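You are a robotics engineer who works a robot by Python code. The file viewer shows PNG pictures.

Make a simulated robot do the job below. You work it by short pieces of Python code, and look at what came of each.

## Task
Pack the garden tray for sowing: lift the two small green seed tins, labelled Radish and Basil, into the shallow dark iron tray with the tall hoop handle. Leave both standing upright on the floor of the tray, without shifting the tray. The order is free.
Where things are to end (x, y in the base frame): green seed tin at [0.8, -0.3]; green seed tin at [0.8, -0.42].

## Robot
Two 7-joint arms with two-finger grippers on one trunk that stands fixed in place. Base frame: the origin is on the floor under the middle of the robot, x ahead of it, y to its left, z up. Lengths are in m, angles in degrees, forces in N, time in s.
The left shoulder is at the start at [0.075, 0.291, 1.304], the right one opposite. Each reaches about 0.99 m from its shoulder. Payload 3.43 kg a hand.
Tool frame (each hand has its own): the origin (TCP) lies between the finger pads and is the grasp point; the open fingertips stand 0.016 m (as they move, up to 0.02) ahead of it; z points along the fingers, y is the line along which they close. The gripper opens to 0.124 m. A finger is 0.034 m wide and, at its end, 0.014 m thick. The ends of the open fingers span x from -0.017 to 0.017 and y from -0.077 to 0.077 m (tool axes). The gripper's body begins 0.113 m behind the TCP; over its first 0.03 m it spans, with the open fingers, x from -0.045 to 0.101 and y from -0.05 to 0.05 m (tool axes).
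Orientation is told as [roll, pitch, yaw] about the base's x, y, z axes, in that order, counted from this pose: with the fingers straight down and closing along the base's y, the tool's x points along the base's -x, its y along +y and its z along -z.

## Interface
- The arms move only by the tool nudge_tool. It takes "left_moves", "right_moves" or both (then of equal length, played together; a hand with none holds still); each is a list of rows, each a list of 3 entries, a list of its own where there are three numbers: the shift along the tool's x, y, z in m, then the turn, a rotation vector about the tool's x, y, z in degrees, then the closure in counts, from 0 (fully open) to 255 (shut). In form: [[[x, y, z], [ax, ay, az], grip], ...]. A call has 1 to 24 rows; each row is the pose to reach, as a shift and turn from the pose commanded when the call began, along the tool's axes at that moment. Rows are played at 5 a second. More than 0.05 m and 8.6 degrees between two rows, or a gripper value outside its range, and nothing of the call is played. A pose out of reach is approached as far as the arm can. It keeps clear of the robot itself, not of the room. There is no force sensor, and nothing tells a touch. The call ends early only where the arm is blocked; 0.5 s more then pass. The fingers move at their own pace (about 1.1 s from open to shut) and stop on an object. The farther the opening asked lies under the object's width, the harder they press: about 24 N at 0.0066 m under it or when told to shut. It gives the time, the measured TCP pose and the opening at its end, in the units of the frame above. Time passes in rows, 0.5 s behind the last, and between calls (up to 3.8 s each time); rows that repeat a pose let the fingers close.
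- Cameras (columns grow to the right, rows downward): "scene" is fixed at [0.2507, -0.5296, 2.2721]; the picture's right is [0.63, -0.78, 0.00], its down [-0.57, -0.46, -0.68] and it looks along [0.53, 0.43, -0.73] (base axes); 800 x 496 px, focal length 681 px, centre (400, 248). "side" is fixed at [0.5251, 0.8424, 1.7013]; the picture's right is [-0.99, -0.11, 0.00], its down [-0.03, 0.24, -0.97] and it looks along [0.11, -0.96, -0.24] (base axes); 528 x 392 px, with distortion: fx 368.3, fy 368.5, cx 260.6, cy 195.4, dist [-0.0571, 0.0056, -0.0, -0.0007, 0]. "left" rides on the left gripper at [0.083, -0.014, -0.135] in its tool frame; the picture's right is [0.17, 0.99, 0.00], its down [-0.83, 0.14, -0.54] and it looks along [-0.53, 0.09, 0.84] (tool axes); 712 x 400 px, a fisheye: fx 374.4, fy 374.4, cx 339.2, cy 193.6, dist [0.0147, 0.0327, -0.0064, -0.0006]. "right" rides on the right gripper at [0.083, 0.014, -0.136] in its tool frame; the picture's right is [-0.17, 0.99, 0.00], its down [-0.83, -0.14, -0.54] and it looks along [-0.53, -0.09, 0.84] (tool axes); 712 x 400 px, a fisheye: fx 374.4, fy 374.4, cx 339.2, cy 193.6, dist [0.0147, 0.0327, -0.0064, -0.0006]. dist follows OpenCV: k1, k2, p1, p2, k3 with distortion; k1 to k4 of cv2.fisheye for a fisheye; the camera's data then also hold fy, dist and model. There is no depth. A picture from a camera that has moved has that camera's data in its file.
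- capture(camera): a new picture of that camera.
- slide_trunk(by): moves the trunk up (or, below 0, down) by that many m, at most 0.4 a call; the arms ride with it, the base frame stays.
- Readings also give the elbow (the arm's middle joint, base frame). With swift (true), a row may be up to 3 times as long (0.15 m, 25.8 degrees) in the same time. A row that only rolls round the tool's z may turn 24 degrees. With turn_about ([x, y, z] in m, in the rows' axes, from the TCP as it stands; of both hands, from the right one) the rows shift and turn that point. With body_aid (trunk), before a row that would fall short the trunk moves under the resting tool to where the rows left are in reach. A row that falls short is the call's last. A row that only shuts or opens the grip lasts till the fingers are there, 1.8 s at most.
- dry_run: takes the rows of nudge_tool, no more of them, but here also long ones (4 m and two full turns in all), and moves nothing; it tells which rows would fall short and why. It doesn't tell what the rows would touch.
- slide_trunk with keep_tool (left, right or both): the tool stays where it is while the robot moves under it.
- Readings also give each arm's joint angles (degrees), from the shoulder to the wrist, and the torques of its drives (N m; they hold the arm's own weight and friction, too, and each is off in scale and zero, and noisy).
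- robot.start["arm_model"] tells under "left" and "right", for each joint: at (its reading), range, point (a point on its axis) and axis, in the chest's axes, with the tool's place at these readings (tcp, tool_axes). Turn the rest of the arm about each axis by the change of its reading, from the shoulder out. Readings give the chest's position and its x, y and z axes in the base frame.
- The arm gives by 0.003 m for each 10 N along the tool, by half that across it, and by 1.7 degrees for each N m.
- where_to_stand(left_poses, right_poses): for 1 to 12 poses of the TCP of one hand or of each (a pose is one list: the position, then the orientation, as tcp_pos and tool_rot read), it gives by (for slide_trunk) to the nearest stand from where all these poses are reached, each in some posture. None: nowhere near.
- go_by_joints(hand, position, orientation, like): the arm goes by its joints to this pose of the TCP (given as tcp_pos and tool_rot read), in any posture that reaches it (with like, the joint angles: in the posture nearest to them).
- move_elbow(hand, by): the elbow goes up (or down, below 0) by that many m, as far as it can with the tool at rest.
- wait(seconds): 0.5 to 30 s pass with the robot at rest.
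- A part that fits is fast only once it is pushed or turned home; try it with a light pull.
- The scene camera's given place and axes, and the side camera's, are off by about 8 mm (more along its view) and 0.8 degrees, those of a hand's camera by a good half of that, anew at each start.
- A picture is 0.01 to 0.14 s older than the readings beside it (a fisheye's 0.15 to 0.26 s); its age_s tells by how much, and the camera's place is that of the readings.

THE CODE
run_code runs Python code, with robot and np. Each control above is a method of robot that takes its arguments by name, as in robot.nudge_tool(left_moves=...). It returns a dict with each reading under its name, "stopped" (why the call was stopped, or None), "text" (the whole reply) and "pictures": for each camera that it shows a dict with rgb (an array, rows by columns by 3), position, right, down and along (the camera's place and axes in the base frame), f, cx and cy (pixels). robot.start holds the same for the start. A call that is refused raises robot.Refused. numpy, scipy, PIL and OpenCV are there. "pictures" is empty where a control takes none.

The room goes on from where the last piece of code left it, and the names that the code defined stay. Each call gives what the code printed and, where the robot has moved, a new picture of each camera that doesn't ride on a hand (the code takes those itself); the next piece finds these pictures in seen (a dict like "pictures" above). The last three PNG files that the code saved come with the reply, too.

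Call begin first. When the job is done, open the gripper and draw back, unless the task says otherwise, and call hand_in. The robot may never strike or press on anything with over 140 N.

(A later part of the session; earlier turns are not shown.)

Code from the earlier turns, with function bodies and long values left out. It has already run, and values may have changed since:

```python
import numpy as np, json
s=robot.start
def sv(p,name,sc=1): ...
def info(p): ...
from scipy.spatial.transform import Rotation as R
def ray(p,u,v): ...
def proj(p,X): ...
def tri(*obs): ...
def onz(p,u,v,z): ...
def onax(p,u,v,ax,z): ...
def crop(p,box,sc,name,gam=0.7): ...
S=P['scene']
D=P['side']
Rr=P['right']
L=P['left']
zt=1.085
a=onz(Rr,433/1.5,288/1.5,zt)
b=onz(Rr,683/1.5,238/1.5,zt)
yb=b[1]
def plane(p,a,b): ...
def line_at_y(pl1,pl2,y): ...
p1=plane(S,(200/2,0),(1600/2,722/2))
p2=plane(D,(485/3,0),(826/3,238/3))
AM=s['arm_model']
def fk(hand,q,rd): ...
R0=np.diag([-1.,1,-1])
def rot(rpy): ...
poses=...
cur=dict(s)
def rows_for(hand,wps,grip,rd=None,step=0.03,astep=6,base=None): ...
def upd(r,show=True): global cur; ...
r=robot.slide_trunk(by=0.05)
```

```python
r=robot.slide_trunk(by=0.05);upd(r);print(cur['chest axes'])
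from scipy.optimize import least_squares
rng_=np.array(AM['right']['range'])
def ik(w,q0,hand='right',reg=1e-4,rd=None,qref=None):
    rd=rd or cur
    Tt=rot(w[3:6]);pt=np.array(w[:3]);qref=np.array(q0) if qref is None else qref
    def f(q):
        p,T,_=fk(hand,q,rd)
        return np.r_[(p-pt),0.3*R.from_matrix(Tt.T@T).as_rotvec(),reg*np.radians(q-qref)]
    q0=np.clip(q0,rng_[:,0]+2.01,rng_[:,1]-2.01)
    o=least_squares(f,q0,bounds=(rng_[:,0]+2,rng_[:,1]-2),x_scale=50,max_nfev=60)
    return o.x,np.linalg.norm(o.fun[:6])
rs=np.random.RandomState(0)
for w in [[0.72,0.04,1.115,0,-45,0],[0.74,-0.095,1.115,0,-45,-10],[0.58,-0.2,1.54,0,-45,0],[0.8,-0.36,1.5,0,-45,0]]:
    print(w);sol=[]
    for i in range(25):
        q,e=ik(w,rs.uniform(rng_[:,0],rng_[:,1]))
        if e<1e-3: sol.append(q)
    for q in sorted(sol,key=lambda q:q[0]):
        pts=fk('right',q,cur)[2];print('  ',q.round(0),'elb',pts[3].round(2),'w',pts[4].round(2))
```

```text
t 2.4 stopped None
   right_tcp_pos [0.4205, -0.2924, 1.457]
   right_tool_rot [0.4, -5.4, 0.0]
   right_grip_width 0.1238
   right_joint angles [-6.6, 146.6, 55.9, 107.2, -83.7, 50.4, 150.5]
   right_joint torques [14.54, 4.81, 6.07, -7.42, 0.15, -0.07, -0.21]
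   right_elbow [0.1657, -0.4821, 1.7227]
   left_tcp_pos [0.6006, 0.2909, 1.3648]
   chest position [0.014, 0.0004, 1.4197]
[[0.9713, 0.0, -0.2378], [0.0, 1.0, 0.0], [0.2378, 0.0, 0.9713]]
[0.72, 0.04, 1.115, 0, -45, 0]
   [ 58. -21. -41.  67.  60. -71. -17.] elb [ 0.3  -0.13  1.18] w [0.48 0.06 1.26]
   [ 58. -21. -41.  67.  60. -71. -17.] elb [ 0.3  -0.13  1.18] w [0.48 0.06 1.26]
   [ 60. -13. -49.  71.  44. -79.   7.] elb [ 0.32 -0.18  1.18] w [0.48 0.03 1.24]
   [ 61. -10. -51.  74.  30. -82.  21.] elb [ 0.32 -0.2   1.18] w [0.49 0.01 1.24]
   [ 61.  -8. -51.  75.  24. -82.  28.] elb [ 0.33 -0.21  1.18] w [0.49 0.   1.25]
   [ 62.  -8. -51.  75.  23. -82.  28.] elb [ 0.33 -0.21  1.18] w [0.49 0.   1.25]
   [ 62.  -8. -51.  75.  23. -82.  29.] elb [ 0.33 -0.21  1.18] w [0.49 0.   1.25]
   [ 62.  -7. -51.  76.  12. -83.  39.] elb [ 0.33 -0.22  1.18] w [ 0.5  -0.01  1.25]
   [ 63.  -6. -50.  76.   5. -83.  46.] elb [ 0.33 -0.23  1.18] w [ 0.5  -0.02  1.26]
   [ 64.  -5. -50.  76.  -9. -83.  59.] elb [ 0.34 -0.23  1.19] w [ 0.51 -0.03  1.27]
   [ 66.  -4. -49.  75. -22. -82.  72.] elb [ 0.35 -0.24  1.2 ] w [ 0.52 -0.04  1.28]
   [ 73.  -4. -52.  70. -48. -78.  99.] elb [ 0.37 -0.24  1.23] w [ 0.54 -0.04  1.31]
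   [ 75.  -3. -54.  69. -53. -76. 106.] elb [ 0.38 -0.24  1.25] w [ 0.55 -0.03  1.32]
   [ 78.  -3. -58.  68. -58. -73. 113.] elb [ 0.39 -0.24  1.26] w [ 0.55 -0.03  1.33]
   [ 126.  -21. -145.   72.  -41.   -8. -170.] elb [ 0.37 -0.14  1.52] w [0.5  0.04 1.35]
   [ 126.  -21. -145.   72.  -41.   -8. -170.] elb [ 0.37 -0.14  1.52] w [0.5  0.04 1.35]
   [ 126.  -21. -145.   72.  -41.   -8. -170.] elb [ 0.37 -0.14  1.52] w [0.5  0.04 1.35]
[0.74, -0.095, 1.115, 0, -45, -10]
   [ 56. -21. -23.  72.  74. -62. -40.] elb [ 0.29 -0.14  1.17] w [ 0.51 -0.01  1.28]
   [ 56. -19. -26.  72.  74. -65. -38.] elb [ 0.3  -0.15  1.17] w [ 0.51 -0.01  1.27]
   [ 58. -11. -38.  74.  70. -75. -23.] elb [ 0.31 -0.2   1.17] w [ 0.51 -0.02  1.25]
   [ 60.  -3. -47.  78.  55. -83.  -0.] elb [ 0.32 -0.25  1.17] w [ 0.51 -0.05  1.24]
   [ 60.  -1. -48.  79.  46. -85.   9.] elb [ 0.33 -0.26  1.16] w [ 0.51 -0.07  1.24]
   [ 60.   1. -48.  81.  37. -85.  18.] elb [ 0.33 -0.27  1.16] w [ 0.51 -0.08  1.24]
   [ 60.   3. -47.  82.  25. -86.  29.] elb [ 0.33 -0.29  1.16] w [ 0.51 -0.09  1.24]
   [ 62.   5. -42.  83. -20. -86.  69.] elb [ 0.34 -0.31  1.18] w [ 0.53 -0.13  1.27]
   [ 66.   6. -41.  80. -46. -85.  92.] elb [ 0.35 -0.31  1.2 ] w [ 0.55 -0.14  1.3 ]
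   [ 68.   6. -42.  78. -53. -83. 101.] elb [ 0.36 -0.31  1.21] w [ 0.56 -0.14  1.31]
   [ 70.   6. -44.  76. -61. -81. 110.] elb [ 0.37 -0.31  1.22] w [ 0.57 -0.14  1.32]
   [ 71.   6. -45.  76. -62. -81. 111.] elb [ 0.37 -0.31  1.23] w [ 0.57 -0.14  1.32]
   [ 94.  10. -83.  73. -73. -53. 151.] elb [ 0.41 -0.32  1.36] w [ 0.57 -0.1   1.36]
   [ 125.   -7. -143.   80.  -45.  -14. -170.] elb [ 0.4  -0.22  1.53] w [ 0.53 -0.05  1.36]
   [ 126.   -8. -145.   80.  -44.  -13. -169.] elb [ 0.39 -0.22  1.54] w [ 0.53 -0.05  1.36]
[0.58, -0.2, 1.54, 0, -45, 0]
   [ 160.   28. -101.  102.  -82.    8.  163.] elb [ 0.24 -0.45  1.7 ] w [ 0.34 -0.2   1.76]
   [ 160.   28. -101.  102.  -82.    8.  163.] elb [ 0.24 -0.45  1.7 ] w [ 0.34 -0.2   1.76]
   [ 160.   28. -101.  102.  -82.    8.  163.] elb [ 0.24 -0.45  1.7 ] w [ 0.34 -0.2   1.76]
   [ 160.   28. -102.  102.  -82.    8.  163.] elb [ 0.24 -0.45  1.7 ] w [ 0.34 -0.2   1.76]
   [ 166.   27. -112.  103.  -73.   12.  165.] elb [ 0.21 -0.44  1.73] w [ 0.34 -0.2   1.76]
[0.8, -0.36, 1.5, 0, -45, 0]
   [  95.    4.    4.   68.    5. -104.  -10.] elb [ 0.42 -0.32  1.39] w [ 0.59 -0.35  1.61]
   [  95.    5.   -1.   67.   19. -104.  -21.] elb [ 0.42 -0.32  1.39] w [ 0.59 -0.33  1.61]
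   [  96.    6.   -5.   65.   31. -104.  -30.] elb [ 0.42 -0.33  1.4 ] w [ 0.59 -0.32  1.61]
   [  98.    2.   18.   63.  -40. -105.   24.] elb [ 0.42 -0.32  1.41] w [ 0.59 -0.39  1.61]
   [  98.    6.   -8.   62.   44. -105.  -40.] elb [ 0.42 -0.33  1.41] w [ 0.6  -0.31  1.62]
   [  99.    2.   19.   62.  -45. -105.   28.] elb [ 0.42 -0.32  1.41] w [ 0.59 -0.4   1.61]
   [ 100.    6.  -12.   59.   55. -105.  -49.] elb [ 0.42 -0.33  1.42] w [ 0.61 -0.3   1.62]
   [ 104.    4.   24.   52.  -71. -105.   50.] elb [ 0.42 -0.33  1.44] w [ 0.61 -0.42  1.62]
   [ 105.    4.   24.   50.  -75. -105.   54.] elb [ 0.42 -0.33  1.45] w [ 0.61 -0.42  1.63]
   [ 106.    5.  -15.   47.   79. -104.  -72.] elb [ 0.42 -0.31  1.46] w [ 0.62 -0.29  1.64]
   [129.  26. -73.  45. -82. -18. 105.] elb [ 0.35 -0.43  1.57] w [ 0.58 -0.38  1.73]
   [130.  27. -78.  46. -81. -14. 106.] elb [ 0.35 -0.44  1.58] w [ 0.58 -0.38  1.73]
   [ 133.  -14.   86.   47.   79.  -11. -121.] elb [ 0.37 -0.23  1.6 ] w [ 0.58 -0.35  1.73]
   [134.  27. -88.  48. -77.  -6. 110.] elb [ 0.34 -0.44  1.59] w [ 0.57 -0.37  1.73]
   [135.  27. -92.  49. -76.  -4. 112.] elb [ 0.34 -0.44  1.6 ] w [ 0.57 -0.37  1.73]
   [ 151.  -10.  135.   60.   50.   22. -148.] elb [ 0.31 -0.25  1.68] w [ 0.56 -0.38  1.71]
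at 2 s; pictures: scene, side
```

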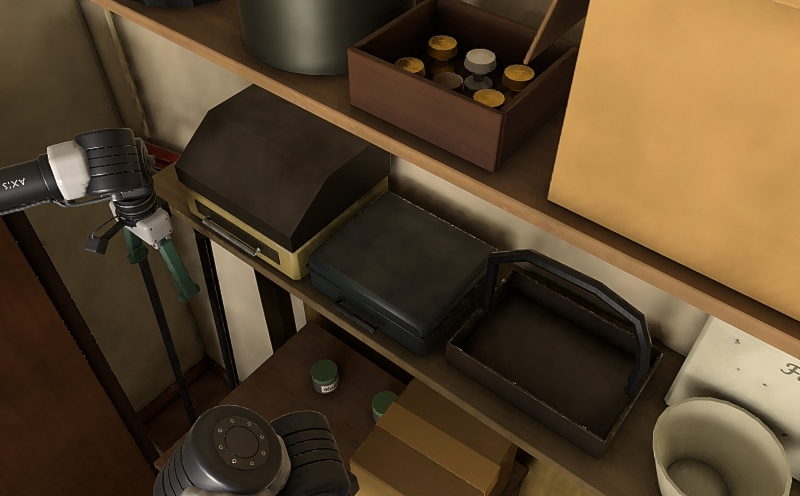

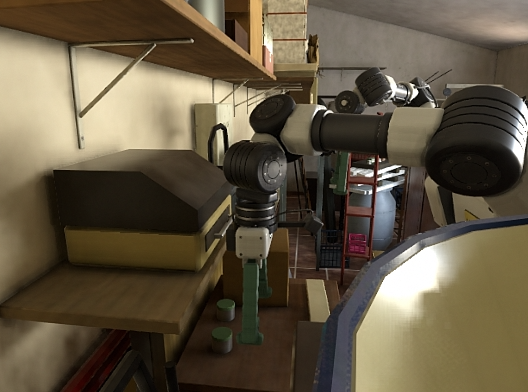

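```python
def show_path(path,q0,qref=None,rd=None):
    q=np.array(q0,float)
    for w in path:
        q,e=ik(w,q,qref=qref,rd=rd,reg=3e-4);pts=fk('right',q,rd or cur)[2]
        print(w,'err %.4f'%e,q.round(0),'elb',pts[3].round(2),'w',pts[4].round(2))
    return q
for pit in(-45,-50,-55,-60):
    print(pit)
    show_path([[0.72,0.04,1.12,0,pit,0],[0.61,0.0,1.18,0,pit,0],[0.61,-0.05,1.35,0,pit,0],[0.62,-0.3,1.42,0,pit,0],[0.62,-0.3,1.49,0,pit,0],[0.68,-0.3,1.54,0,pit,0],[0.8,-0.3,1.54,0,pit,0],[0.8,-0.3,1.47,0,pit,0],[0.8,-0.42,1.47,0,pit,0]],[62,-7,-51,76,12,-83,39])
```

```text
-45
[0.72, 0.04, 1.12, 0, -45, 0] err 0.0000 [ 63.  -7. -51.  76.  12. -83.  39.] elb [ 0.33 -0.22  1.18] w [ 0.5  -0.01  1.26]
[0.61, 0.0, 1.18, 0, -45, 0] err 0.0000 [  61.    2.  -55.  105.   12. -104.   44.] elb [ 0.33 -0.28  1.16] w [ 0.41 -0.05  1.3 ]
[0.61, -0.05, 1.35, 0, -45, 0] err 0.0383 [  66.   -5.  -33.  110.    0. -113.   34.] elb [ 0.35 -0.24  1.2 ] w [ 0.43 -0.1   1.43]
[0.62, -0.3, 1.42, 0, -45, 0] err 0.0686 [  64.    0.    1.  117.    0. -113.   -1.] elb [ 0.35 -0.29  1.19] w [ 0.44 -0.3   1.46]
[0.62, -0.3, 1.49, 0, -45, 0] err 0.0923 [  73.    0.    1.  111.    0. -113.   -1.] elb [ 0.38 -0.29  1.25] w [ 0.46 -0.3   1.51]
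[0.68, -0.3, 1.54, 0, -45, 0] err 0.0622 [  89.    0.    1.   91.    0. -113.   -1.] elb [ 0.41 -0.29  1.34] w [ 0.51 -0.3   1.6 ]
[0.8, -0.3, 1.54, 0, -45, 0] err 0.0000 [ 100.    1.    1.   63.    0. -105.   -1.] elb [ 0.42 -0.29  1.42] w [ 0.59 -0.3   1.64]
[0.8, -0.3, 1.47, 0, -45, 0] err 0.0000 [  90.    0.    1.   72.    0. -104.   -1.] elb [ 0.42 -0.29  1.36] w [ 0.59 -0.3   1.57]
[0.8, -0.42, 1.47, 0, -45, 0] err 0.0000 [  92.    7.   12.   68.   -4. -102.  -10.] elb [ 0.41 -0.34  1.37] w [ 0.58 -0.41  1.58]
-50
[0.72, 0.04, 1.12, 0, -50, 0] err 0.0000 [ 63.  -4. -57.  78.  15. -81.  42.] elb [ 0.34 -0.24  1.18] w [ 0.48 -0.01  1.24]
[0.61, 0.0, 1.18, 0, -50, 0] err 0.0000 [  64.    7.  -63.  107.   16. -102.   48.] elb [ 0.34 -0.31  1.18] w [ 0.4  -0.06  1.29]
[0.61, -0.05, 1.35, 0, -50, 0] err 0.0227 [  67.   -2.  -37.  113.    0. -113.   37.] elb [ 0.36 -0.26  1.2 ] w [ 0.42 -0.1   1.42]
[0.62, -0.3, 1.42, 0, -50, 0] err 0.0489 [  63.    0.    1.  120.    0. -113.   -1.] elb [ 0.35 -0.29  1.19] w [ 0.43 -0.3   1.46]
[0.62, -0.3, 1.49, 0, -50, 0] err 0.0730 [  72.    0.    1.  115.    0. -113.   -1.] elb [ 0.38 -0.29  1.24] w [ 0.44 -0.3   1.51]
[0.68, -0.3, 1.54, 0, -50, 0] err 0.0453 [  86.    0.    1.   97.    0. -113.   -1.] elb [ 0.41 -0.29  1.33] w [ 0.49 -0.3   1.59]
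[0.8, -0.3, 1.54, 0, -50, 0] err 0.0000 [  96.    0.    1.   70.    0. -102.   -1.] elb [ 0.42 -0.29  1.4 ] w [ 0.58 -0.3   1.63]
[0.8, -0.3, 1.47, 0, -50, 0] err 0.0000 [  87.    0.    1.   78.    0. -101.   -1.] elb [ 0.41 -0.29  1.33] w [ 0.57 -0.3   1.56]
[0.8, -0.42, 1.47, 0, -50, 0] err 0.0000 [ 89.   6.  13.  74.  -4. -99. -11.] elb [ 0.41 -0.34  1.35] w [ 0.57 -0.41  1.56]
-55
[0.72, 0.04, 1.12, 0, -55, 0] err 0.0000 [ 65.  -1. -64.  79.  20. -78.  44.] elb [ 0.34 -0.25  1.18] w [ 0.47 -0.01  1.22]
[0.61, 0.0, 1.18, 0, -55, 0] err 0.0000 [ 69.  10. -73. 108.  20. -99.  53.] elb [ 0.35 -0.33  1.2 ] w [ 0.39 -0.06  1.27]
[0.61, -0.05, 1.35, 0, -55, 0] err 0.0076 [  68.    1.  -41.  115.    0. -113.   41.] elb [ 0.36 -0.27  1.21] w [ 0.41 -0.1   1.42]
[0.62, -0.3, 1.42, 0, -55, 0] err 0.0291 [  63.   -0.    2.  123.    0. -113.   -2.] elb [ 0.34 -0.29  1.19] w [ 0.41 -0.3   1.45]
[0.62, -0.3, 1.49, 0, -55, 0] err 0.0534 [  71.    0.    1.  118.    0. -113.   -1.] elb [ 0.37 -0.29  1.23] w [ 0.43 -0.3   1.51]
[0.68, -0.3, 1.54, 0, -55, 0] err 0.0275 [  84.    0.    1.  101.    0. -113.   -1.] elb [ 0.41 -0.29  1.32] w [ 0.48 -0.3   1.58]
[0.8, -0.3, 1.54, 0, -55, 0] err 0.0000 [ 93.   0.   1.  75.   0. -99.  -1.] elb [ 0.42 -0.29  1.37] w [ 0.56 -0.3   1.61]
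[0.8, -0.3, 1.47, 0, -55, 0] err 0.0000 [ 83.   0.   1.  83.   0. -97.  -1.] elb [ 0.41 -0.29  1.31] w [ 0.56 -0.3   1.54]
[0.8, -0.42, 1.47, 0, -55, 0] err 0.0000 [ 86.   4.  15.  79.  -4. -96. -12.] elb [ 0.41 -0.33  1.32] w [ 0.56 -0.4   1.54]
-60
[0.72, 0.04, 1.12, 0, -60, 0] err 0.0000 [ 67.   1. -72.  80.  26. -75.  46.] elb [ 0.35 -0.27  1.19] w [ 0.46 -0.02  1.21]
[0.61, 0.0, 1.18, 0, -60, 0] err 0.0000 [ 76.  13. -85. 109.  27. -97.  58.] elb [ 0.37 -0.34  1.24] w [ 0.39 -0.07  1.26]
[0.61, -0.05, 1.35, 0, -60, 0] err 0.0000 [  80.   11.  -62.  117.   29. -112.   35.] elb [ 0.39 -0.34  1.27] w [ 0.39 -0.09  1.4 ]
[0.62, -0.3, 1.42, 0, -60, 0] err 0.0091 [  62.   -0.    2.  126.    0. -113.   -2.] elb [ 0.34 -0.29  1.18] w [ 0.4  -0.3   1.45]
[0.62, -0.3, 1.49, 0, -60, 0] err 0.0337 [  70.   -0.    1.  121.    0. -113.   -1.] elb [ 0.37 -0.29  1.23] w [ 0.41 -0.3   1.5 ]
[0.68, -0.3, 1.54, 0, -60, 0] err 0.0092 [  83.    0.    1.  105.    0. -113.   -1.] elb [ 0.4  -0.29  1.31] w [ 0.46 -0.3   1.58]
[0.8, -0.3, 1.54, 0, -60, 0] err 0.0000 [ 89.   0.   1.  80.   0. -96.  -1.] elb [ 0.41 -0.29  1.35] w [ 0.56 -0.3   1.59]
[0.8, -0.3, 1.47, 0, -60, 0] err 0.0000 [ 80.   0.   1.  87.   0. -93.  -1.] elb [ 0.4  -0.29  1.29] w [ 0.55 -0.3   1.52]
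[0.8, -0.42, 1.47, 0, -60, 0] err 0.0000 [ 83.   3.  18.  83.  -5. -92. -13.] elb [ 0.4  -0.32  1.31] w [ 0.55 -0.4   1.52]
at 2 s; pictures: none, as the robot has not moved
```

```python
from scipy.spatial.transform import Rotation as R
def rpy(T): return R.from_matrix(T@R0).as_euler('xyz',degrees=True)
def body(q,rd=None):
    p,T,pts=fk('right',q,rd or cur)
    ex=[p+T@np.array(v) for v in[(0,0.077,0.02),(0,-0.077,0.02),(0.11,0.014,-0.135)]]
    return p,T,pts,np.array(ex)
def sim(q0,q1,n=10):
    for t in np.linspace(0,1,n+1):
        q=q0+(q1-q0)*t;p,T,pts,ex=body(q)
        print(q.round(0),'tcp',p.round(2),'z',T[:,2].round(1),'elb',pts[3].round(2),'w',pts[4].round(2))
qn=np.array(cur['right_joint angles'])
for w,g in [([0.55,-0.3,1.42,0,-75,0],[60,20,-20,125,0,-105,0]),([0.52,-0.15,1.36,0,-65,10],[70,20,-50,120,0,-105,40])]:
    q1,e=ik(w,np.array(g,float));print(w,e);sim(qn,q1)
```

```text
[0.55, -0.3, 1.42, 0, -75, 0] 0.013629527857330426
[ -7. 147.  56. 107. -84.  50. 150.] tcp [ 0.42 -0.29  1.46] z [ 0.1  0.  -1. ] elb [ 0.17 -0.48  1.72] w [ 0.34 -0.26  1.75]
[ -1. 132.  51. 111. -75.  35. 135.] tcp [ 0.47 -0.36  1.47] z [ 0.4  0.1 -0.9] elb [ 0.12 -0.56  1.68] w [ 0.31 -0.37  1.74]
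[  5. 117.  45. 114. -67.  19. 120.] tcp [ 0.52 -0.42  1.48] z [ 0.7  0.2 -0.7] elb [ 0.08 -0.62  1.6 ] w [ 0.29 -0.46  1.7 ]
[ 11. 102.  40. 118. -59.   3. 104.] tcp [ 0.55 -0.47  1.5 ] z [ 0.9  0.2 -0.5] elb [ 0.06 -0.66  1.51] w [ 0.27 -0.53  1.65]
[ 17.  87.  35. 121. -50. -12.  89.] tcp [ 0.57 -0.5   1.51] z [ 1.   0.1 -0.2] elb [ 0.06 -0.68  1.41] w [ 0.26 -0.57  1.58]
[ 23.  72.  30. 125. -42. -28.  73.] tcp [ 0.58 -0.53  1.52] z [1. 0. 0.] elb [ 0.08 -0.66  1.32] w [ 0.26 -0.58  1.5 ]
[ 29.  57.  24. 128. -34. -44.  58.] tcp [ 0.58 -0.55  1.51] z [ 1.  -0.2  0.2] elb [ 0.11 -0.62  1.23] w [ 0.28 -0.55  1.44]
[ 35.  42.  19. 132. -25. -60.  42.] tcp [ 0.58 -0.54  1.49] z [ 0.9 -0.3  0.2] elb [ 0.16 -0.56  1.17] w [ 0.3  -0.51  1.4 ]
[ 41.  27.  14. 135. -17. -75.  27.] tcp [ 0.58 -0.49  1.45] z [ 0.9 -0.4  0. ] elb [ 0.22 -0.47  1.13] w [ 0.32 -0.44  1.38]
[ 47.  12.   9. 139.  -9. -91.  12.] tcp [ 0.58 -0.41  1.43] z [ 1.  -0.3 -0.1] elb [ 0.26 -0.38  1.12] w [ 0.33 -0.37  1.39]
[  53.   -3.    3.  142.   -0. -107.   -4.] tcp [ 0.56 -0.3   1.42] z [ 1.   0.  -0.3] elb [ 0.3  -0.28  1.14] w [ 0.33 -0.3   1.41]
[0.52, -0.15, 1.36, 0, -65, 10] 0.011414340355250387
[ -7. 147.  56. 107. -84.  50. 150.] tcp [ 0.42 -0.29  1.46] z [ 0.1  0.  -1. ] elb [ 0.17 -0.48  1.72] w [ 0.34 -0.26  1.75]
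[ -1. 132.  48. 111. -75.  34. 137.] tcp [ 0.47 -0.38  1.45] z [ 0.4  0.1 -0.9] elb [ 0.12 -0.56  1.68] w [ 0.32 -0.38  1.73]
[  5. 118.  40. 114. -67.  18. 124.] tcp [ 0.52 -0.44  1.45] z [ 0.6  0.1 -0.8] elb [ 0.09 -0.62  1.61] w [ 0.3  -0.47  1.69]
[ 11. 103.  32. 118. -59.   1. 111.] tcp [ 0.55 -0.49  1.43] z [ 0.8  0.1 -0.6] elb [ 0.07 -0.66  1.52] w [ 0.29 -0.53  1.62]
[ 17.  89.  24. 121. -50. -15.  98.] tcp [ 0.58 -0.51  1.41] z [ 0.9  0.1 -0.4] elb [ 0.06 -0.68  1.42] w [ 0.29 -0.56  1.54]
[ 22.  75.  16. 125. -42. -31.  84.] tcp [ 0.6  -0.51  1.4 ] z [ 1.   0.  -0.2] elb [ 0.08 -0.66  1.33] w [ 0.3  -0.56  1.46]
[ 28.  60.   8. 128. -34. -48.  71.] tcp [ 0.61 -0.48  1.38] z [ 1.  -0.1 -0.1] elb [ 0.11 -0.63  1.24] w [ 0.31 -0.52  1.4 ]
[ 34.  46.   0. 132. -25. -64.  58.] tcp [ 0.62 -0.43  1.36] z [ 1.  -0.2 -0.1] elb [ 0.16 -0.57  1.17] w [ 0.33 -0.45  1.36]
[ 40.  31.  -8. 135. -17. -80.  45.] tcp [ 0.61 -0.36  1.35] z [ 1.  -0.2 -0.2] elb [ 0.21 -0.49  1.13] w [ 0.34 -0.37  1.34]
[ 45.  17. -16. 139.  -9. -97.  32.] tcp [ 0.59 -0.26  1.35] z [ 1.  -0.1 -0.3] elb [ 0.25 -0.39  1.12] w [ 0.34 -0.29  1.36]
[  51.    3.  -24.  142.   -0. -113.   18.] tcp [ 0.53 -0.15  1.36] z [ 0.9  0.2 -0.4] elb [ 0.29 -0.29  1.13] w [ 0.31 -0.21  1.39]
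at 2 s; pictures: none, as the robot has not moved
```

```python
wT=[0.56,-0.08,1.30,0,-62,10]
qT,e=ik(wT,np.array([70,15,-60,120,10,-100,45.]));print(qT.round(),e)
N=9
lin=np.array([qn+(qT-qn)*t for t in np.linspace(0,1,N+1)])
def cost(x):
    Q=np.vstack([qn,x.reshape(-1,7),qT]);res=[0.002*np.diff(Q,axis=0).ravel(),0.003*np.diff(Q,2,axis=0).ravel()]
    pen=[]
    for i,q in enumerate(Q[1:-1]):
        p,T,pts,ex=body(q)
        pen+=[8*max(0,p[0]-0.53),8*max(0,(1.40 if i<N-3 else 1.36)-p[2]),5*max(0,-0.6-p[1]),5*max(0,1.17-pts[3][2])]
    return np.r_[np.concatenate(res),pen]
lo=np.tile(rng_[:,0]+4,N-1);hi=np.tile(rng_[:,1]-4,N-1)
o=least_squares(cost,np.clip(lin[1:-1].ravel(),lo+.1,hi-.1),bounds=(lo,hi),max_nfev=40)
Q=np.vstack([qn,o.x.reshape(-1,7),qT])
for q in Q:
    p,T,pts,ex=body(q);print(q.round(0),'tcp',p.round(2),'z',T[:,2].round(1),'elb',pts[3].round(2),'w',pts[4].round(2),'exmax x',ex[:,0].max().round(2),'minz',ex[:,2].min().round(2))
```

```text
[  61.   17.  -52.  132.   17. -104.   33.] 4.51645181301033e-08
[ -7. 147.  56. 107. -84.  50. 150.] tcp [ 0.42 -0.29  1.46] z [ 0.1  0.  -1. ] elb [ 0.17 -0.48  1.72] w [ 0.34 -0.26  1.75] exmax x 0.42 minz 1.44
[  3. 137.  46. 115. -79.  24. 137.] tcp [ 0.48 -0.41  1.48] z [ 0.5 -0.2 -0.9] elb [ 0.11 -0.54  1.7 ] w [ 0.3  -0.34  1.73] exmax x 0.5 minz 1.44
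[ 12. 127.  37. 122. -74.  -2. 124.] tcp [ 0.51 -0.49  1.51] z [ 0.8 -0.3 -0.6] elb [ 0.07 -0.59  1.66] w [ 0.27 -0.4   1.7 ] exmax x 0.54 minz 1.46
[ 20. 115.  28. 128. -66. -28. 111.] tcp [ 0.53 -0.54  1.55] z [ 0.9 -0.3 -0.2] elb [ 0.04 -0.63  1.6 ] w [ 0.24 -0.45  1.66] exmax x 0.56 minz 1.49
[ 27. 102.  19. 132. -56. -53.  98.] tcp [ 0.53 -0.57  1.57] z [ 0.9 -0.4  0.1] elb [ 0.04 -0.66  1.51] w [ 0.24 -0.49  1.6 ] exmax x 0.57 minz 1.47
[ 32.  88.  10. 136. -43. -77.  85.] tcp [ 0.51 -0.6   1.55] z [ 0.8 -0.6  0.2] elb [ 0.07 -0.68  1.41] w [ 0.25 -0.5   1.52] exmax x 0.57 minz 1.42
[ 39.  70.  -1. 138. -29. -98.  72.] tcp [ 0.5  -0.59  1.47] z [ 0.7 -0.7  0.1] elb [ 0.12 -0.65  1.31] w [ 0.28 -0.48  1.45] exmax x 0.57 minz 1.35
[  47.   46.  -16.  140.  -14. -111.   59.] tcp [ 0.53 -0.46  1.36] z [ 0.8 -0.6 -0.3] elb [ 0.21 -0.56  1.2 ] w [ 0.32 -0.39  1.39] exmax x 0.59 minz 1.29
[  60.   14.  -41.  140.    1. -111.   46.] tcp [ 0.53 -0.12  1.36] z [ 0.9  0.1 -0.4] elb [ 0.32 -0.37  1.17] w [ 0.32 -0.19  1.39] exmax x 0.56 minz 1.31
[  61.   17.  -52.  132.   17. -104.   33.] tcp [ 0.56 -0.08  1.3 ] z [ 0.9  0.2 -0.5] elb [ 0.32 -0.38  1.18] w [ 0.34 -0.16  1.35] exmax x 0.59 minz 1.27
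at 2 s; pictures: none, as the robot has not moved
```

```python
def goq(q):
    p,T,_=fk('right',q,cur)
    r=robot.go_by_joints(hand='right',position=p.tolist(),orientation=rpy(T).tolist(),like=[float(x) for x in q]);upd(r,False)
    print('t',r['time_s'],r['stopped'],cur['right_tcp_pos'],cur['right_joint angles'],cur['chest position'])
    return r
def cap(c='right'): return robot.capture(camera=c)['pictures'][c]
def show(p,name,sc=1.5,gam=0.75): crop(p,(0,0,p['rgb'].shape[1],p['rgb'].shape[0]),sc,name,gam)
R1=cap();show(R1,'a.png')
goq(Q[1]);R2=cap();show(R2,'b.png')
goq(Q[2]);R3=cap();show(R3,'c.png')
```

```text
t 4.0 None [0.4796, -0.4049, 1.4756] [3.4, 137.4, 44.8, 114.8, -77.5, 24.3, 137.5] [0.0116, 0.0009, 1.4191]
t 5.5 None [0.5118, -0.4885, 1.5127] [12.2, 126.5, 37.0, 122.2, -73.5, -2.1, 124.3] [0.012, 0.0009, 1.419]
at 5 s; pictures: scene, side, a.png, b.png, c.png
```

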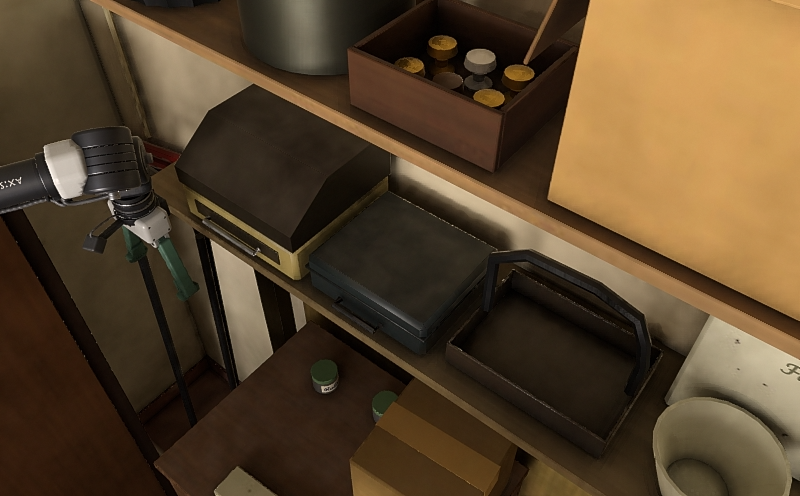

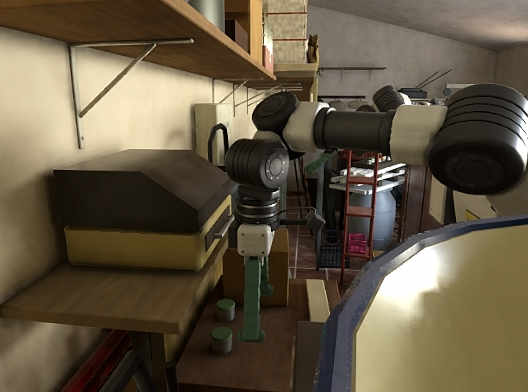

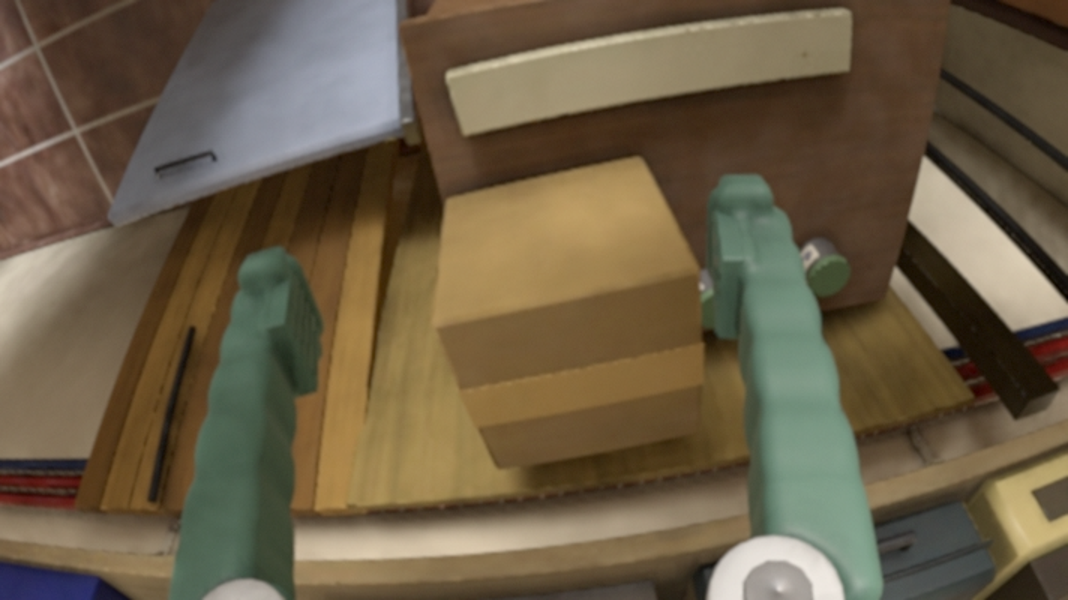

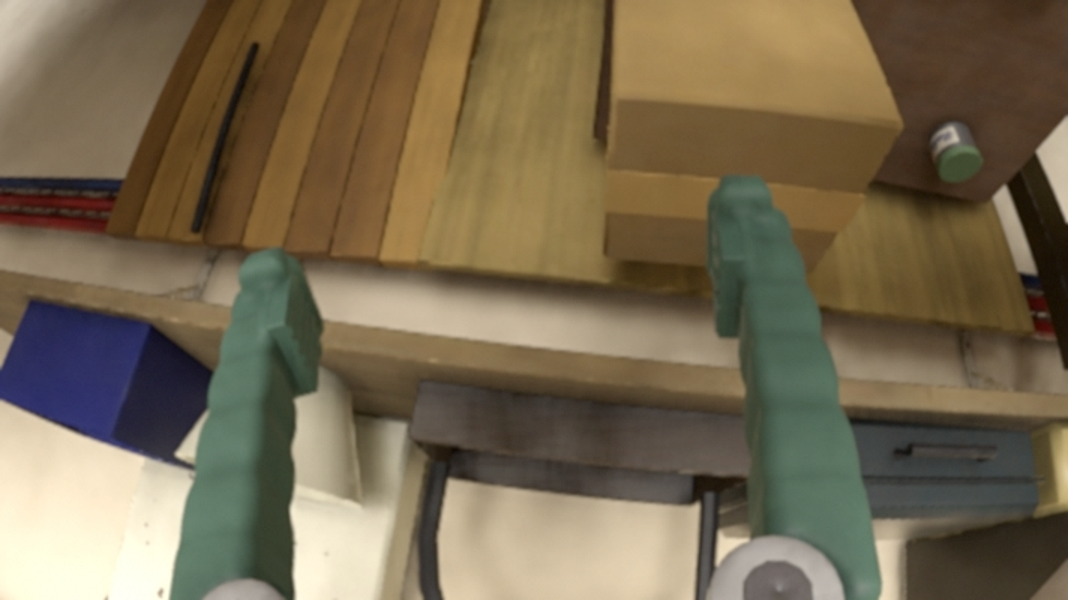

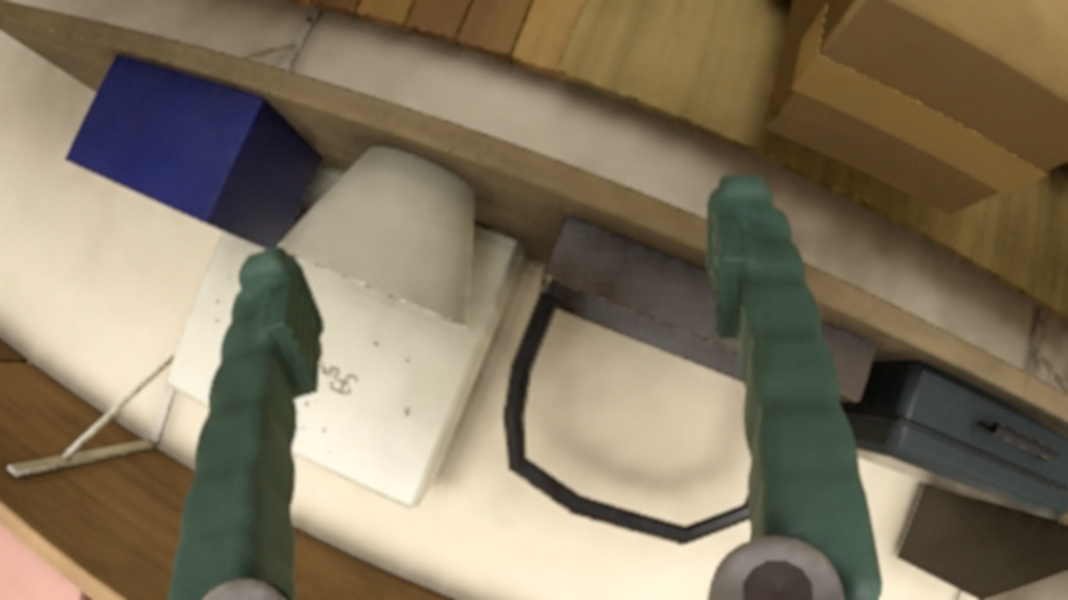

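```python
k=1.5
print('panel corner',tri((Rr,72/k,283/k),(R1,110/k,223/k)), tri((Rr,390/k,195/k),(R1,400/k,132/k)))
print('panel handle',tri((Rr,184/k,213/k),(R1,214/k,155/k)))
print('tray bottom right',tri((R2,421/k,382/k),(R3,567/k,217/k),(S,400+795/4,200+1033/4)))
print('tray rim right',tri((R2,410/k,437/k),(R3,548/k,276/k),(S,400+825/4,200+965/4)))
print('tray bottom left',tri((R3,876/k,346/k),(S,400+186/4,200+640/4)))
print('tray rim left',tri((R3,862/k,402/k),(S,400+192/4,200+570/4)))
print('handle top',tri((R3,683/k,534/k),(S,400+512/4,200+222/4)),tri((R3,580/k,505/k),(S,400+790/4,200+355/4)),tri((R3,518/k,462/k),(S,400+955/4,200+480/4)))
print('box top left front',tri((R1,699/k,270/k),(R2,903/k,125/k)),'right front',tri((R1,434/k,327/k),(R2,618/k,98/k),(Rr,403/k,483/k)))
print('box top left back',tri((R1,699/k,430/k),(R3,955/k,211/k),(S,414,378.5)))
print('tinA',tri((R1,828/k,275/k),(R2,960/k,165/k),(Rr,903/k,374/k),(L,108/k,279/k)))
```

```text
panel corner (array([ 0.6154, -1.0144,  0.8496]), [0.0017, 0.0017]) (array([ 0.5977, -0.4678,  0.8166]), [0.0005, 0.0005])
panel handle (array([ 0.5737, -0.7953,  0.7813]), [0.0013, 0.0013])
tray bottom right (array([ 0.7299, -0.4836,  1.4323]), [0.0042, 0.0038, 0.0077])
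tray rim right (array([ 0.7321, -0.4824,  1.4747]), [0.0052, 0.0022, 0.0072])
tray bottom left (array([ 0.7336, -0.2299,  1.428 ]), [0.0011, 0.0011])
tray rim left (array([ 0.7331, -0.2289,  1.472 ]), [0.0001, 0.0001])
handle top (array([ 0.8182, -0.2902,  1.6234]), [0.0045, 0.0045]) (array([ 0.818 , -0.3863,  1.6291]), [0.0029, 0.0029]) (array([ 0.8179, -0.4465,  1.614 ]), [0.0048, 0.0048])
box top left front (array([ 0.5663, -0.1765,  1.2782]), [0.0005, 0.0005]) right front (array([ 0.5834, -0.3705,  1.2767]), [0.0013, 0.0017, 0.0028])
box top left back (array([ 0.7572, -0.1601,  1.2757]), [0.0031, 0.0035, 0.0065])
tinA (array([0.7228, 0.0376, 1.1275]), [0.0026, 0.003, 0.0034, 0.0019])
at 5 s; pictures: none, as the robot has not moved
```

```python
for i in (3,4,5,6):
    r=goq(Q[i])
    if r['stopped']: break
    if i==3: R4=cap();show(R4,'a.png')
```

```text
t 6.8 None [0.5284, -0.5377, 1.5503] [20.9, 115.5, 27.0, 128.3, -65.4, -27.9, 111.0] [0.0118, 0.0008, 1.4193]
t 8.6 None [0.5255, -0.5703, 1.5738] [32.6, 119.2, -0.1, 132.8, -38.1, -51.7, 102.9] [0.0121, 0.0009, 1.4188]
t 11.0 None [0.5076, -0.5979, 1.5541] [5.3, 124.5, 18.0, 134.8, -82.9, -74.3, 163.1] [0.0105, -0.0009, 1.4216]
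t 14.4 None [0.4979, -0.5938, 1.4745] [-10.3, 96.5, 26.2, 137.9, 8.1, -97.0, 68.3] [0.0101, -0.0009, 1.4216]
at 14 s; pictures: scene, side, a.png
```

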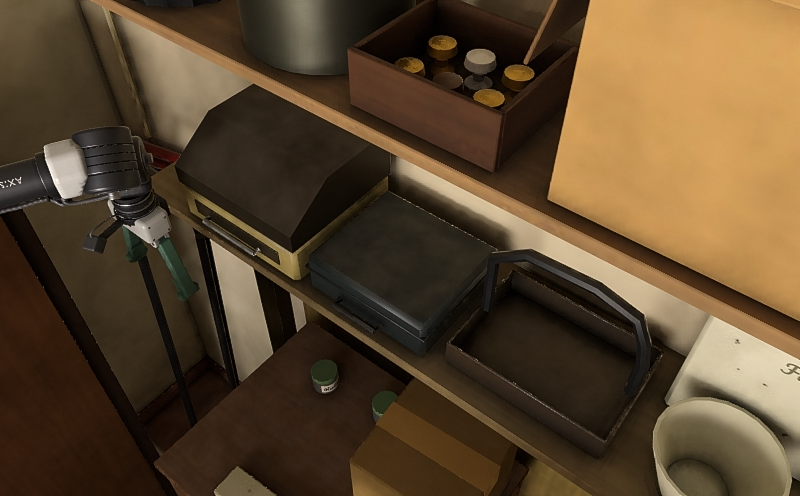

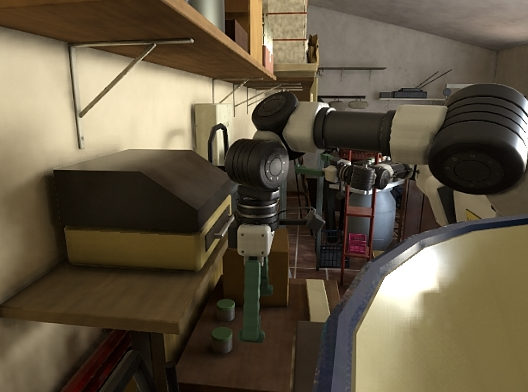

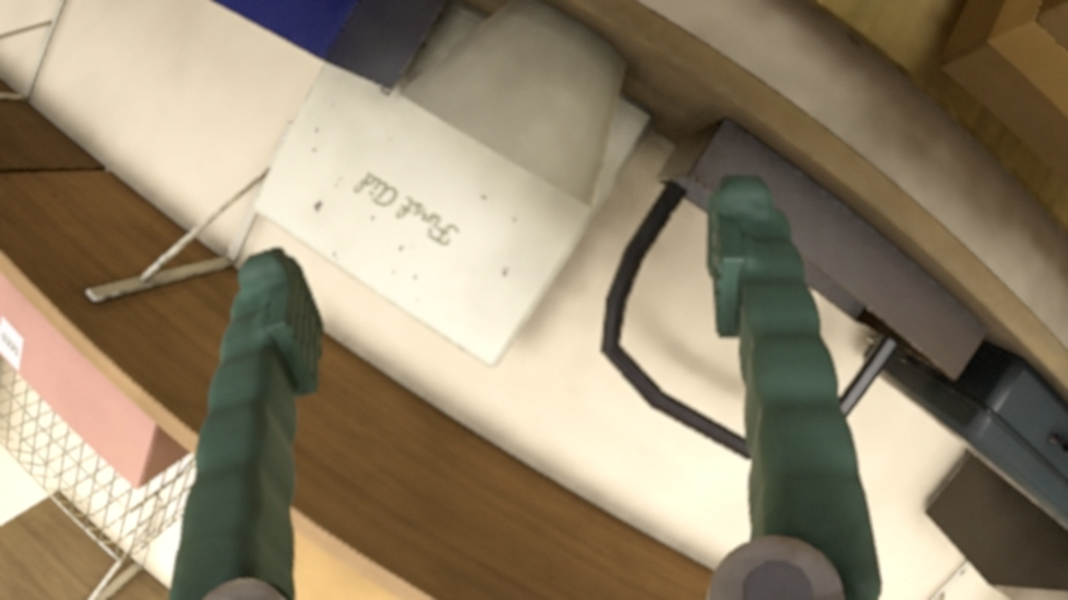

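```python
qn=np.array(cur['right_joint angles']);print(cur['right_tool_rot'],cur['right_elbow'])
p,T,_=fk('right',Q[7],cur);print(p,rpy(T))
for w,g in [([0.54,-0.42,1.40,0,-85,-10],[45,40,0,138,0,-100,30]),([0.54,-0.3,1.40,0,-85,0],[45,20,-10,138,0,-100,20])]:
    q1,e=ik(w,np.array(g,float));print(w,e);sim(qn,q1,6)
    print(robot.dry_run(right_moves=rows_for('right',[w],0))['text'])
```

```text
[-107.8, -73.4, 60.8] [0.0814, -0.6713, 1.4558]
[ 0.53046764 -0.46600579  1.36469604] [-22.66188344 -73.98581418 -14.11154381]
[0.54, -0.42, 1.4, 0, -85, -10] 0.019524626868880367
[-10.  96.  26. 138.   8. -97.  68.] tcp [ 0.5  -0.59  1.48] z [ 0.7 -0.7  0.1] elb [ 0.08 -0.67  1.46] w [ 0.28 -0.48  1.45]
[ -0.  77.  26. 139.   9. -95.  49.] tcp [ 0.46 -0.65  1.45] z [ 0.6 -0.8 -0. ] elb [ 0.04 -0.67  1.34] w [ 0.25 -0.51  1.42]
[ 10.  57.  27. 139.  11. -94.  29.] tcp [ 0.44 -0.67  1.41] z [ 0.6 -0.8 -0.1] elb [ 0.05 -0.62  1.22] w [ 0.24 -0.52  1.39]
[ 21.  38.  27. 140.  12. -92.  10.] tcp [ 0.45 -0.65  1.37] z [ 0.7 -0.7 -0.2] elb [ 0.09 -0.54  1.13] w [ 0.25 -0.5   1.35]
[ 31.  18.  27. 141.  14. -90. -10.] tcp [ 0.48 -0.6   1.35] z [ 0.8 -0.5 -0.3] elb [ 0.16 -0.43  1.08] w [ 0.27 -0.45  1.34]
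[ 41.  -1.  28. 141.  15. -89. -29.] tcp [ 0.52 -0.52  1.35] z [ 0.9 -0.4 -0.2] elb [ 0.23 -0.3   1.09] w [ 0.3  -0.39  1.34]
[ 51. -21.  28. 142.  16. -87. -49.] tcp [ 0.56 -0.43  1.4 ] z [ 1.  -0.2 -0.1] elb [ 0.28 -0.17  1.15] w [ 0.32 -0.32  1.37]
right hand would fall short: row 4, 5, 6, 7 (row 4: joint 4 at its end (1 is at the shoulder); short by 0.018 m and 4.0 degrees; the last pose is in reach with the trunk moved by -0.2 m; with body_aid the robot looks for a place from which the rows are in reach)
[0.54, -0.3, 1.4, 0, -85, 0] 0.036309858869224686
[-10.  96.  26. 138.   8. -97.  68.] tcp [ 0.5  -0.59  1.48] z [ 0.7 -0.7  0.1] elb [ 0.08 -0.67  1.46] w [ 0.28 -0.48  1.45]
[ -2.  78.  23. 139.   7. -95.  54.] tcp [ 0.47 -0.64  1.42] z [ 0.6 -0.8 -0.1] elb [ 0.04 -0.67  1.34] w [ 0.25 -0.51  1.41]
[  7.  60.  20. 139.   5. -93.  40.] tcp [ 0.46 -0.64  1.36] z [ 0.7 -0.7 -0.2] elb [ 0.04 -0.63  1.23] w [ 0.25 -0.5   1.36]
[ 15.  41.  18. 140.   4. -90.  26.] tcp [ 0.48 -0.6   1.31] z [ 0.7 -0.6 -0.3] elb [ 0.07 -0.55  1.13] w [ 0.26 -0.47  1.32]
[ 24.  23.  15. 141.   2. -88.  12.] tcp [ 0.52 -0.51  1.29] z [ 0.8 -0.4 -0.3] elb [ 0.12 -0.45  1.08] w [ 0.28 -0.42  1.3 ]
[ 32.   4.  12. 141.   1. -86.  -2.] tcp [ 0.56 -0.41  1.32] z [ 0.9 -0.2 -0.3] elb [ 0.18 -0.33  1.06] w [ 0.3  -0.35  1.31]
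[ 41. -14.   9. 142.  -0. -84. -16.] tcp [ 0.58 -0.3   1.4 ] z [ 1.   0.  -0.1] elb [ 0.23 -0.2   1.1 ] w [ 0.32 -0.28  1.35]
right hand would fall short: row 4, 5, 6, 7, 8, 9, 10, 11 (row 4: joint 4 at its end (1 is at the shoulder); short by 0.029 m and 5.0 degrees; the last pose is in reach with the trunk moved by -0.3 m; with body_aid the robot looks for a place from which the rows are in reach)
at 14 s; pictures: scene, side
```

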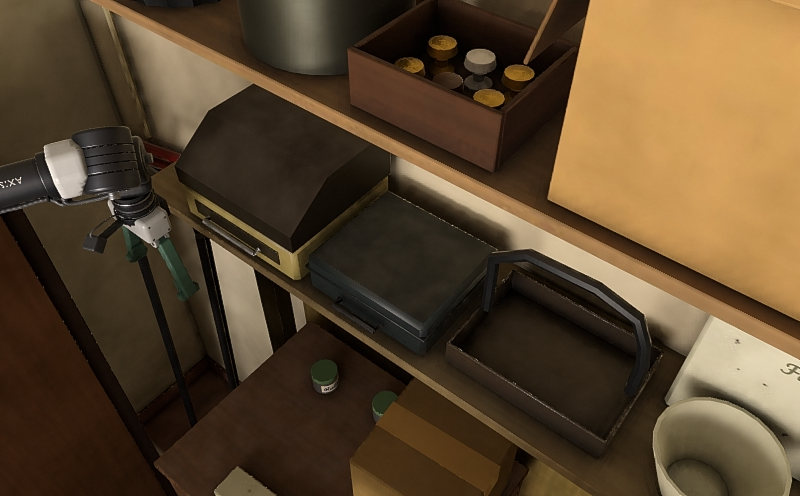

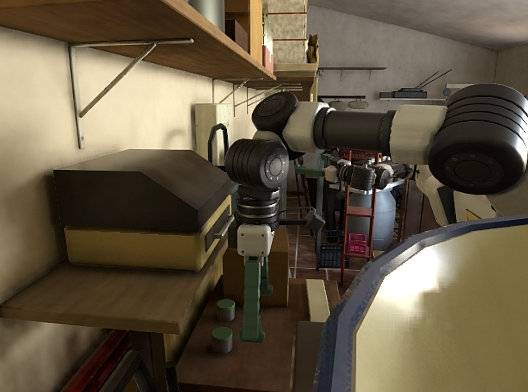

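```python
r=upd(robot.move_elbow(hand='right',by=-0.2));print(r['text'][-400:])
```

```text
t 17.1 stopped None
   right_tcp_pos [0.497, -0.5932, 1.475]
   right_tool_rot [-108.2, -73.4, 61.3]
   right_grip_width 0.1238
   right_joint angles [-24.7, 93.4, 46.0, 138.8, 7.1, -97.3, 64.3]
   right_joint torques [9.57, 12.36, 9.15, -2.42, 1.37, 0.07, -0.08]
   right_elbow [0.083, -0.6744, 1.4269]
   left_tcp_pos [0.5978, 0.2907, 1.369]
   chest position [0.0181, 0.0009, 1.4129]
nt angles: [-24.7, 93.4, 46.0, 138.8, 7.1, -97.3, 64.3]
right_joint torques: [9.57, 12.36, 9.15, -2.42, 1.37, 0.07, -0.08]
right_elbow: [0.083, -0.6744, 1.4269]
right hand out of reach, approached as far as the arm can: row 1
trunk travel left (down, up): [-0.559, 0.032]
chest position: [0.0181, 0.0009, 1.4129]
chest axes: [[0.9652, -0.0001, -0.2615], [0.0, 1.0, -0.0002], [0.2615, 0.0002, 0.9652]]
at 17 s; pictures: scene, side
```

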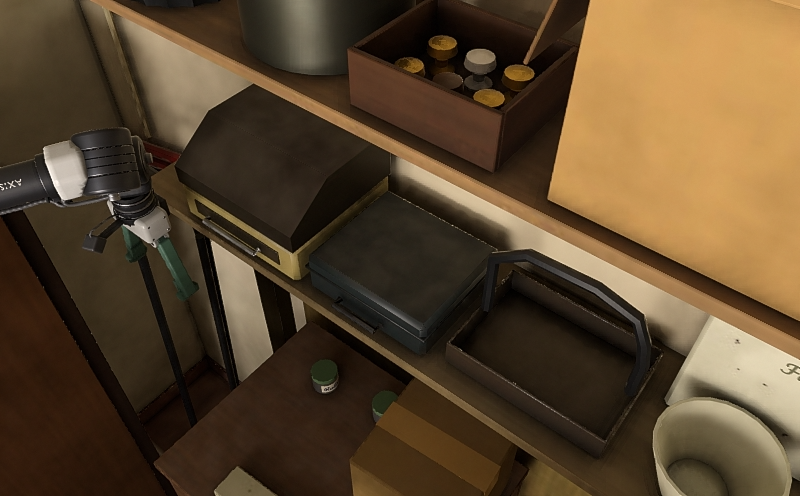

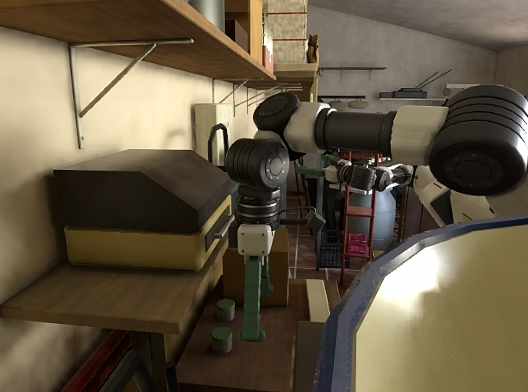

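```python
qn=np.array(cur['right_joint angles'])
def allsol(w,n=30):
    sol=[]
    for i in range(n):
        q,e=ik(w,rs.uniform(rng_[:,0],rng_[:,1]))
        if e<1e-3 and all(np.abs(q-x).max()>8 for x in sol): sol.append(q)
    return sorted(sol,key=lambda q:q[1])
def worst(q0,q1):
    B=[body(q0+(q1-q0)*t) for t in np.linspace(0,1,12)]
    return 'maxx %.2f minz %.2f'%(max(b[3][:,0].max() for b in B),min(b[3][:,2].min() for b in B))
for w in ([0.52,-0.6,1.36,0,-65,-35],[0.55,-0.55,1.40,0,-72,-25]):
    print(w)
    for q in allsol(w): print('  ',q.round(),'elb',fk('right',q,cur)[2][3].round(2),worst(qn,q))
```

```text
[0.52, -0.6, 1.36, 0, -65, -35]
   [ 114.  -21.   72.  131.   82.  -42. -160.] elb [ 0.4  -0.18  1.48] maxx 0.58 minz 1.25
   [  61.    2.   46.  132.  -43. -106.   14.] elb [ 0.33 -0.33  1.16] maxx 0.58 minz 1.29
   [  50.   15.   31.  133.  -14. -105.    9.] elb [ 0.27 -0.41  1.12] maxx 0.58 minz 1.30
   [  46.   23.   24.  133.   -0. -105.    7.] elb [ 0.24 -0.45  1.12] maxx 0.58 minz 1.30
   [  40.   41.    9.  133.   31. -106.    1.] elb [ 0.19 -0.55  1.16] maxx 0.58 minz 1.31
   [  40.   55.   -5.  132.   55. -107.   -3.] elb [ 0.16 -0.61  1.22] maxx 0.58 minz 1.32
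   [  47.   67.  -22.  132.   74. -108.   -5.] elb [ 0.15 -0.64  1.29] maxx 0.58 minz 1.32
   [  56.   72.  -35.  131.   82. -109.   -6.] elb [ 0.14 -0.65  1.32] maxx 0.58 minz 1.32
[0.55, -0.55, 1.4, 0, -72, -25]
   [  74.  -12.   56.  134.  -52. -102.    2.] elb [ 0.37 -0.24  1.22] maxx 0.60 minz 1.29
   [  47.   42.   -2.  134.   50. -102.  -15.] elb [ 0.22 -0.55  1.18] maxx 0.60 minz 1.32
   [  48.   49.   -9.  133.   61. -103.  -16.] elb [ 0.2  -0.58  1.21] maxx 0.60 minz 1.33
   [  55.   60.  -24.  133.   78. -104.  -18.] elb [ 0.19 -0.62  1.27] maxx 0.60 minz 1.33
   [ 153.   77. -113.  133.  -82.  -47.  161.] elb [ 0.12 -0.66  1.48] maxx 0.62 minz 1.31
   [  9. 118.  16. 133. -58. -45. 164.] elb [ 0.09 -0.62  1.59] maxx 0.63 minz 1.33
   [ 12. 136.  -2. 134. -37. -43. 167.] elb [ 0.09 -0.56  1.68] maxx 0.63 minz 1.33
at 17 s; pictures: none, as the robot has not moved
```

```python
r=upd(robot.go_by_joints(hand='right',position=[0.52,-0.6,1.36],orientation=[0,-65,-35],like=[42,35,14,133,20,-105,3]))
```

```text
t 21.6 stopped None
   right_tcp_pos [0.5193, -0.5997, 1.3591]
   right_tool_rot [-0.1, -65.1, -34.8]
   right_grip_width 0.1238
   right_joint angles [48.4, 67.9, -23.5, 131.6, 74.3, -108.7, -5.5]
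   right_joint torques [11.79, 13.05, 8.45, 0.52, 0.16, 1.04, -0.09]
   right_elbow [0.1459, -0.6428, 1.2899]
   left_tcp_pos [0.5982, 0.2905, 1.3688]
   chest position [0.0176, 0.0003, 1.4103]
at 22 s; pictures: scene, side
```

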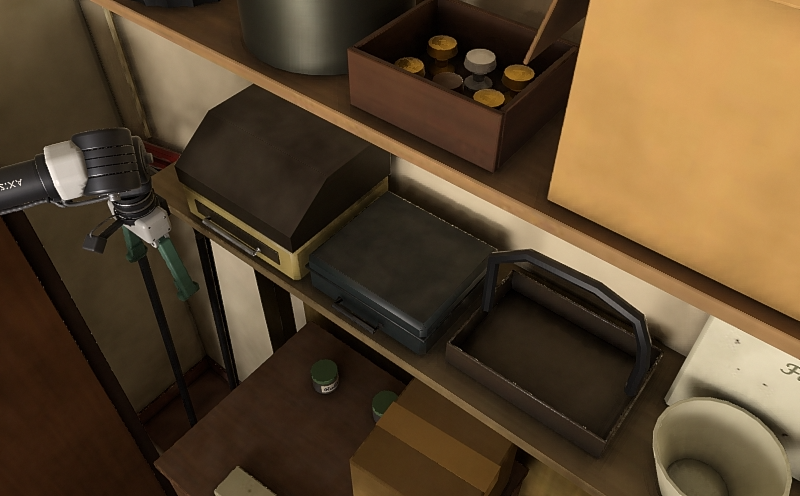

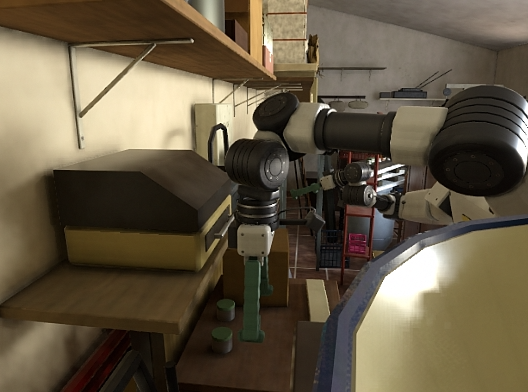

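```python
r=upd(robot.move_elbow(hand='right',by=-0.11))
def dry(wps,step=0.05,astep=8):
    rows=rows_for('right',wps,0,step=step,astep=astep)
    if len(rows)>24: rows=rows_for('right',wps,0,step=2,astep=200)
    t=robot.dry_run(right_moves=rows)['text'];print(len(rows),t);return t
A=[[0.58,-0.5,1.40,0,-70,-15],[0.61,-0.36,1.42,0,-70,0]]
dry(A)
dry(A+[[0.62,-0.36,1.49,0,-72,0],[0.68,-0.36,1.545,0,-66,0],[0.76,-0.36,1.54,0,-53,0],[0.8,-0.36,1.53,0,-50,0],[0.8,-0.36,1.47,0,-50,0]])
dry(A+[[0.61,-0.1,1.39,0,-65,0],[0.61,-0.02,1.25,0,-53,0],[0.63,0.03,1.19,0,-50,0],[0.72,0.04,1.115,0,-50,0]])
```

```text
t 23.1 stopped None
   right_tcp_pos [0.5194, -0.5995, 1.3594]
   right_tool_rot [-0.1, -65.0, -34.8]
   right_grip_width 0.1238
   right_joint angles [39.8, 46.8, 3.7, 132.4, 40.7, -106.3, -0.8]
   right_joint torques [13.4, 13.0, 5.54, 2.27, 0.09, 0.98, -0.08]
   right_elbow [0.175, -0.5724, 1.1788]
   left_tcp_pos [0.5983, 0.2907, 1.3686]
   chest position [0.0174, 0.0005, 1.4108]
6 every row is in reach
15 right hand would fall short: row 8, 9, 10, 11, 12, 13, 14 (row 8: the arm would meet the robot's body; short by 0.034 m and 1.0 degrees; another posture of the arm reaches the last pose; with body_aid the robot looks for a place from which the rows are in reach)
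21 every row is in reach
at 23 s; pictures: scene, side
```

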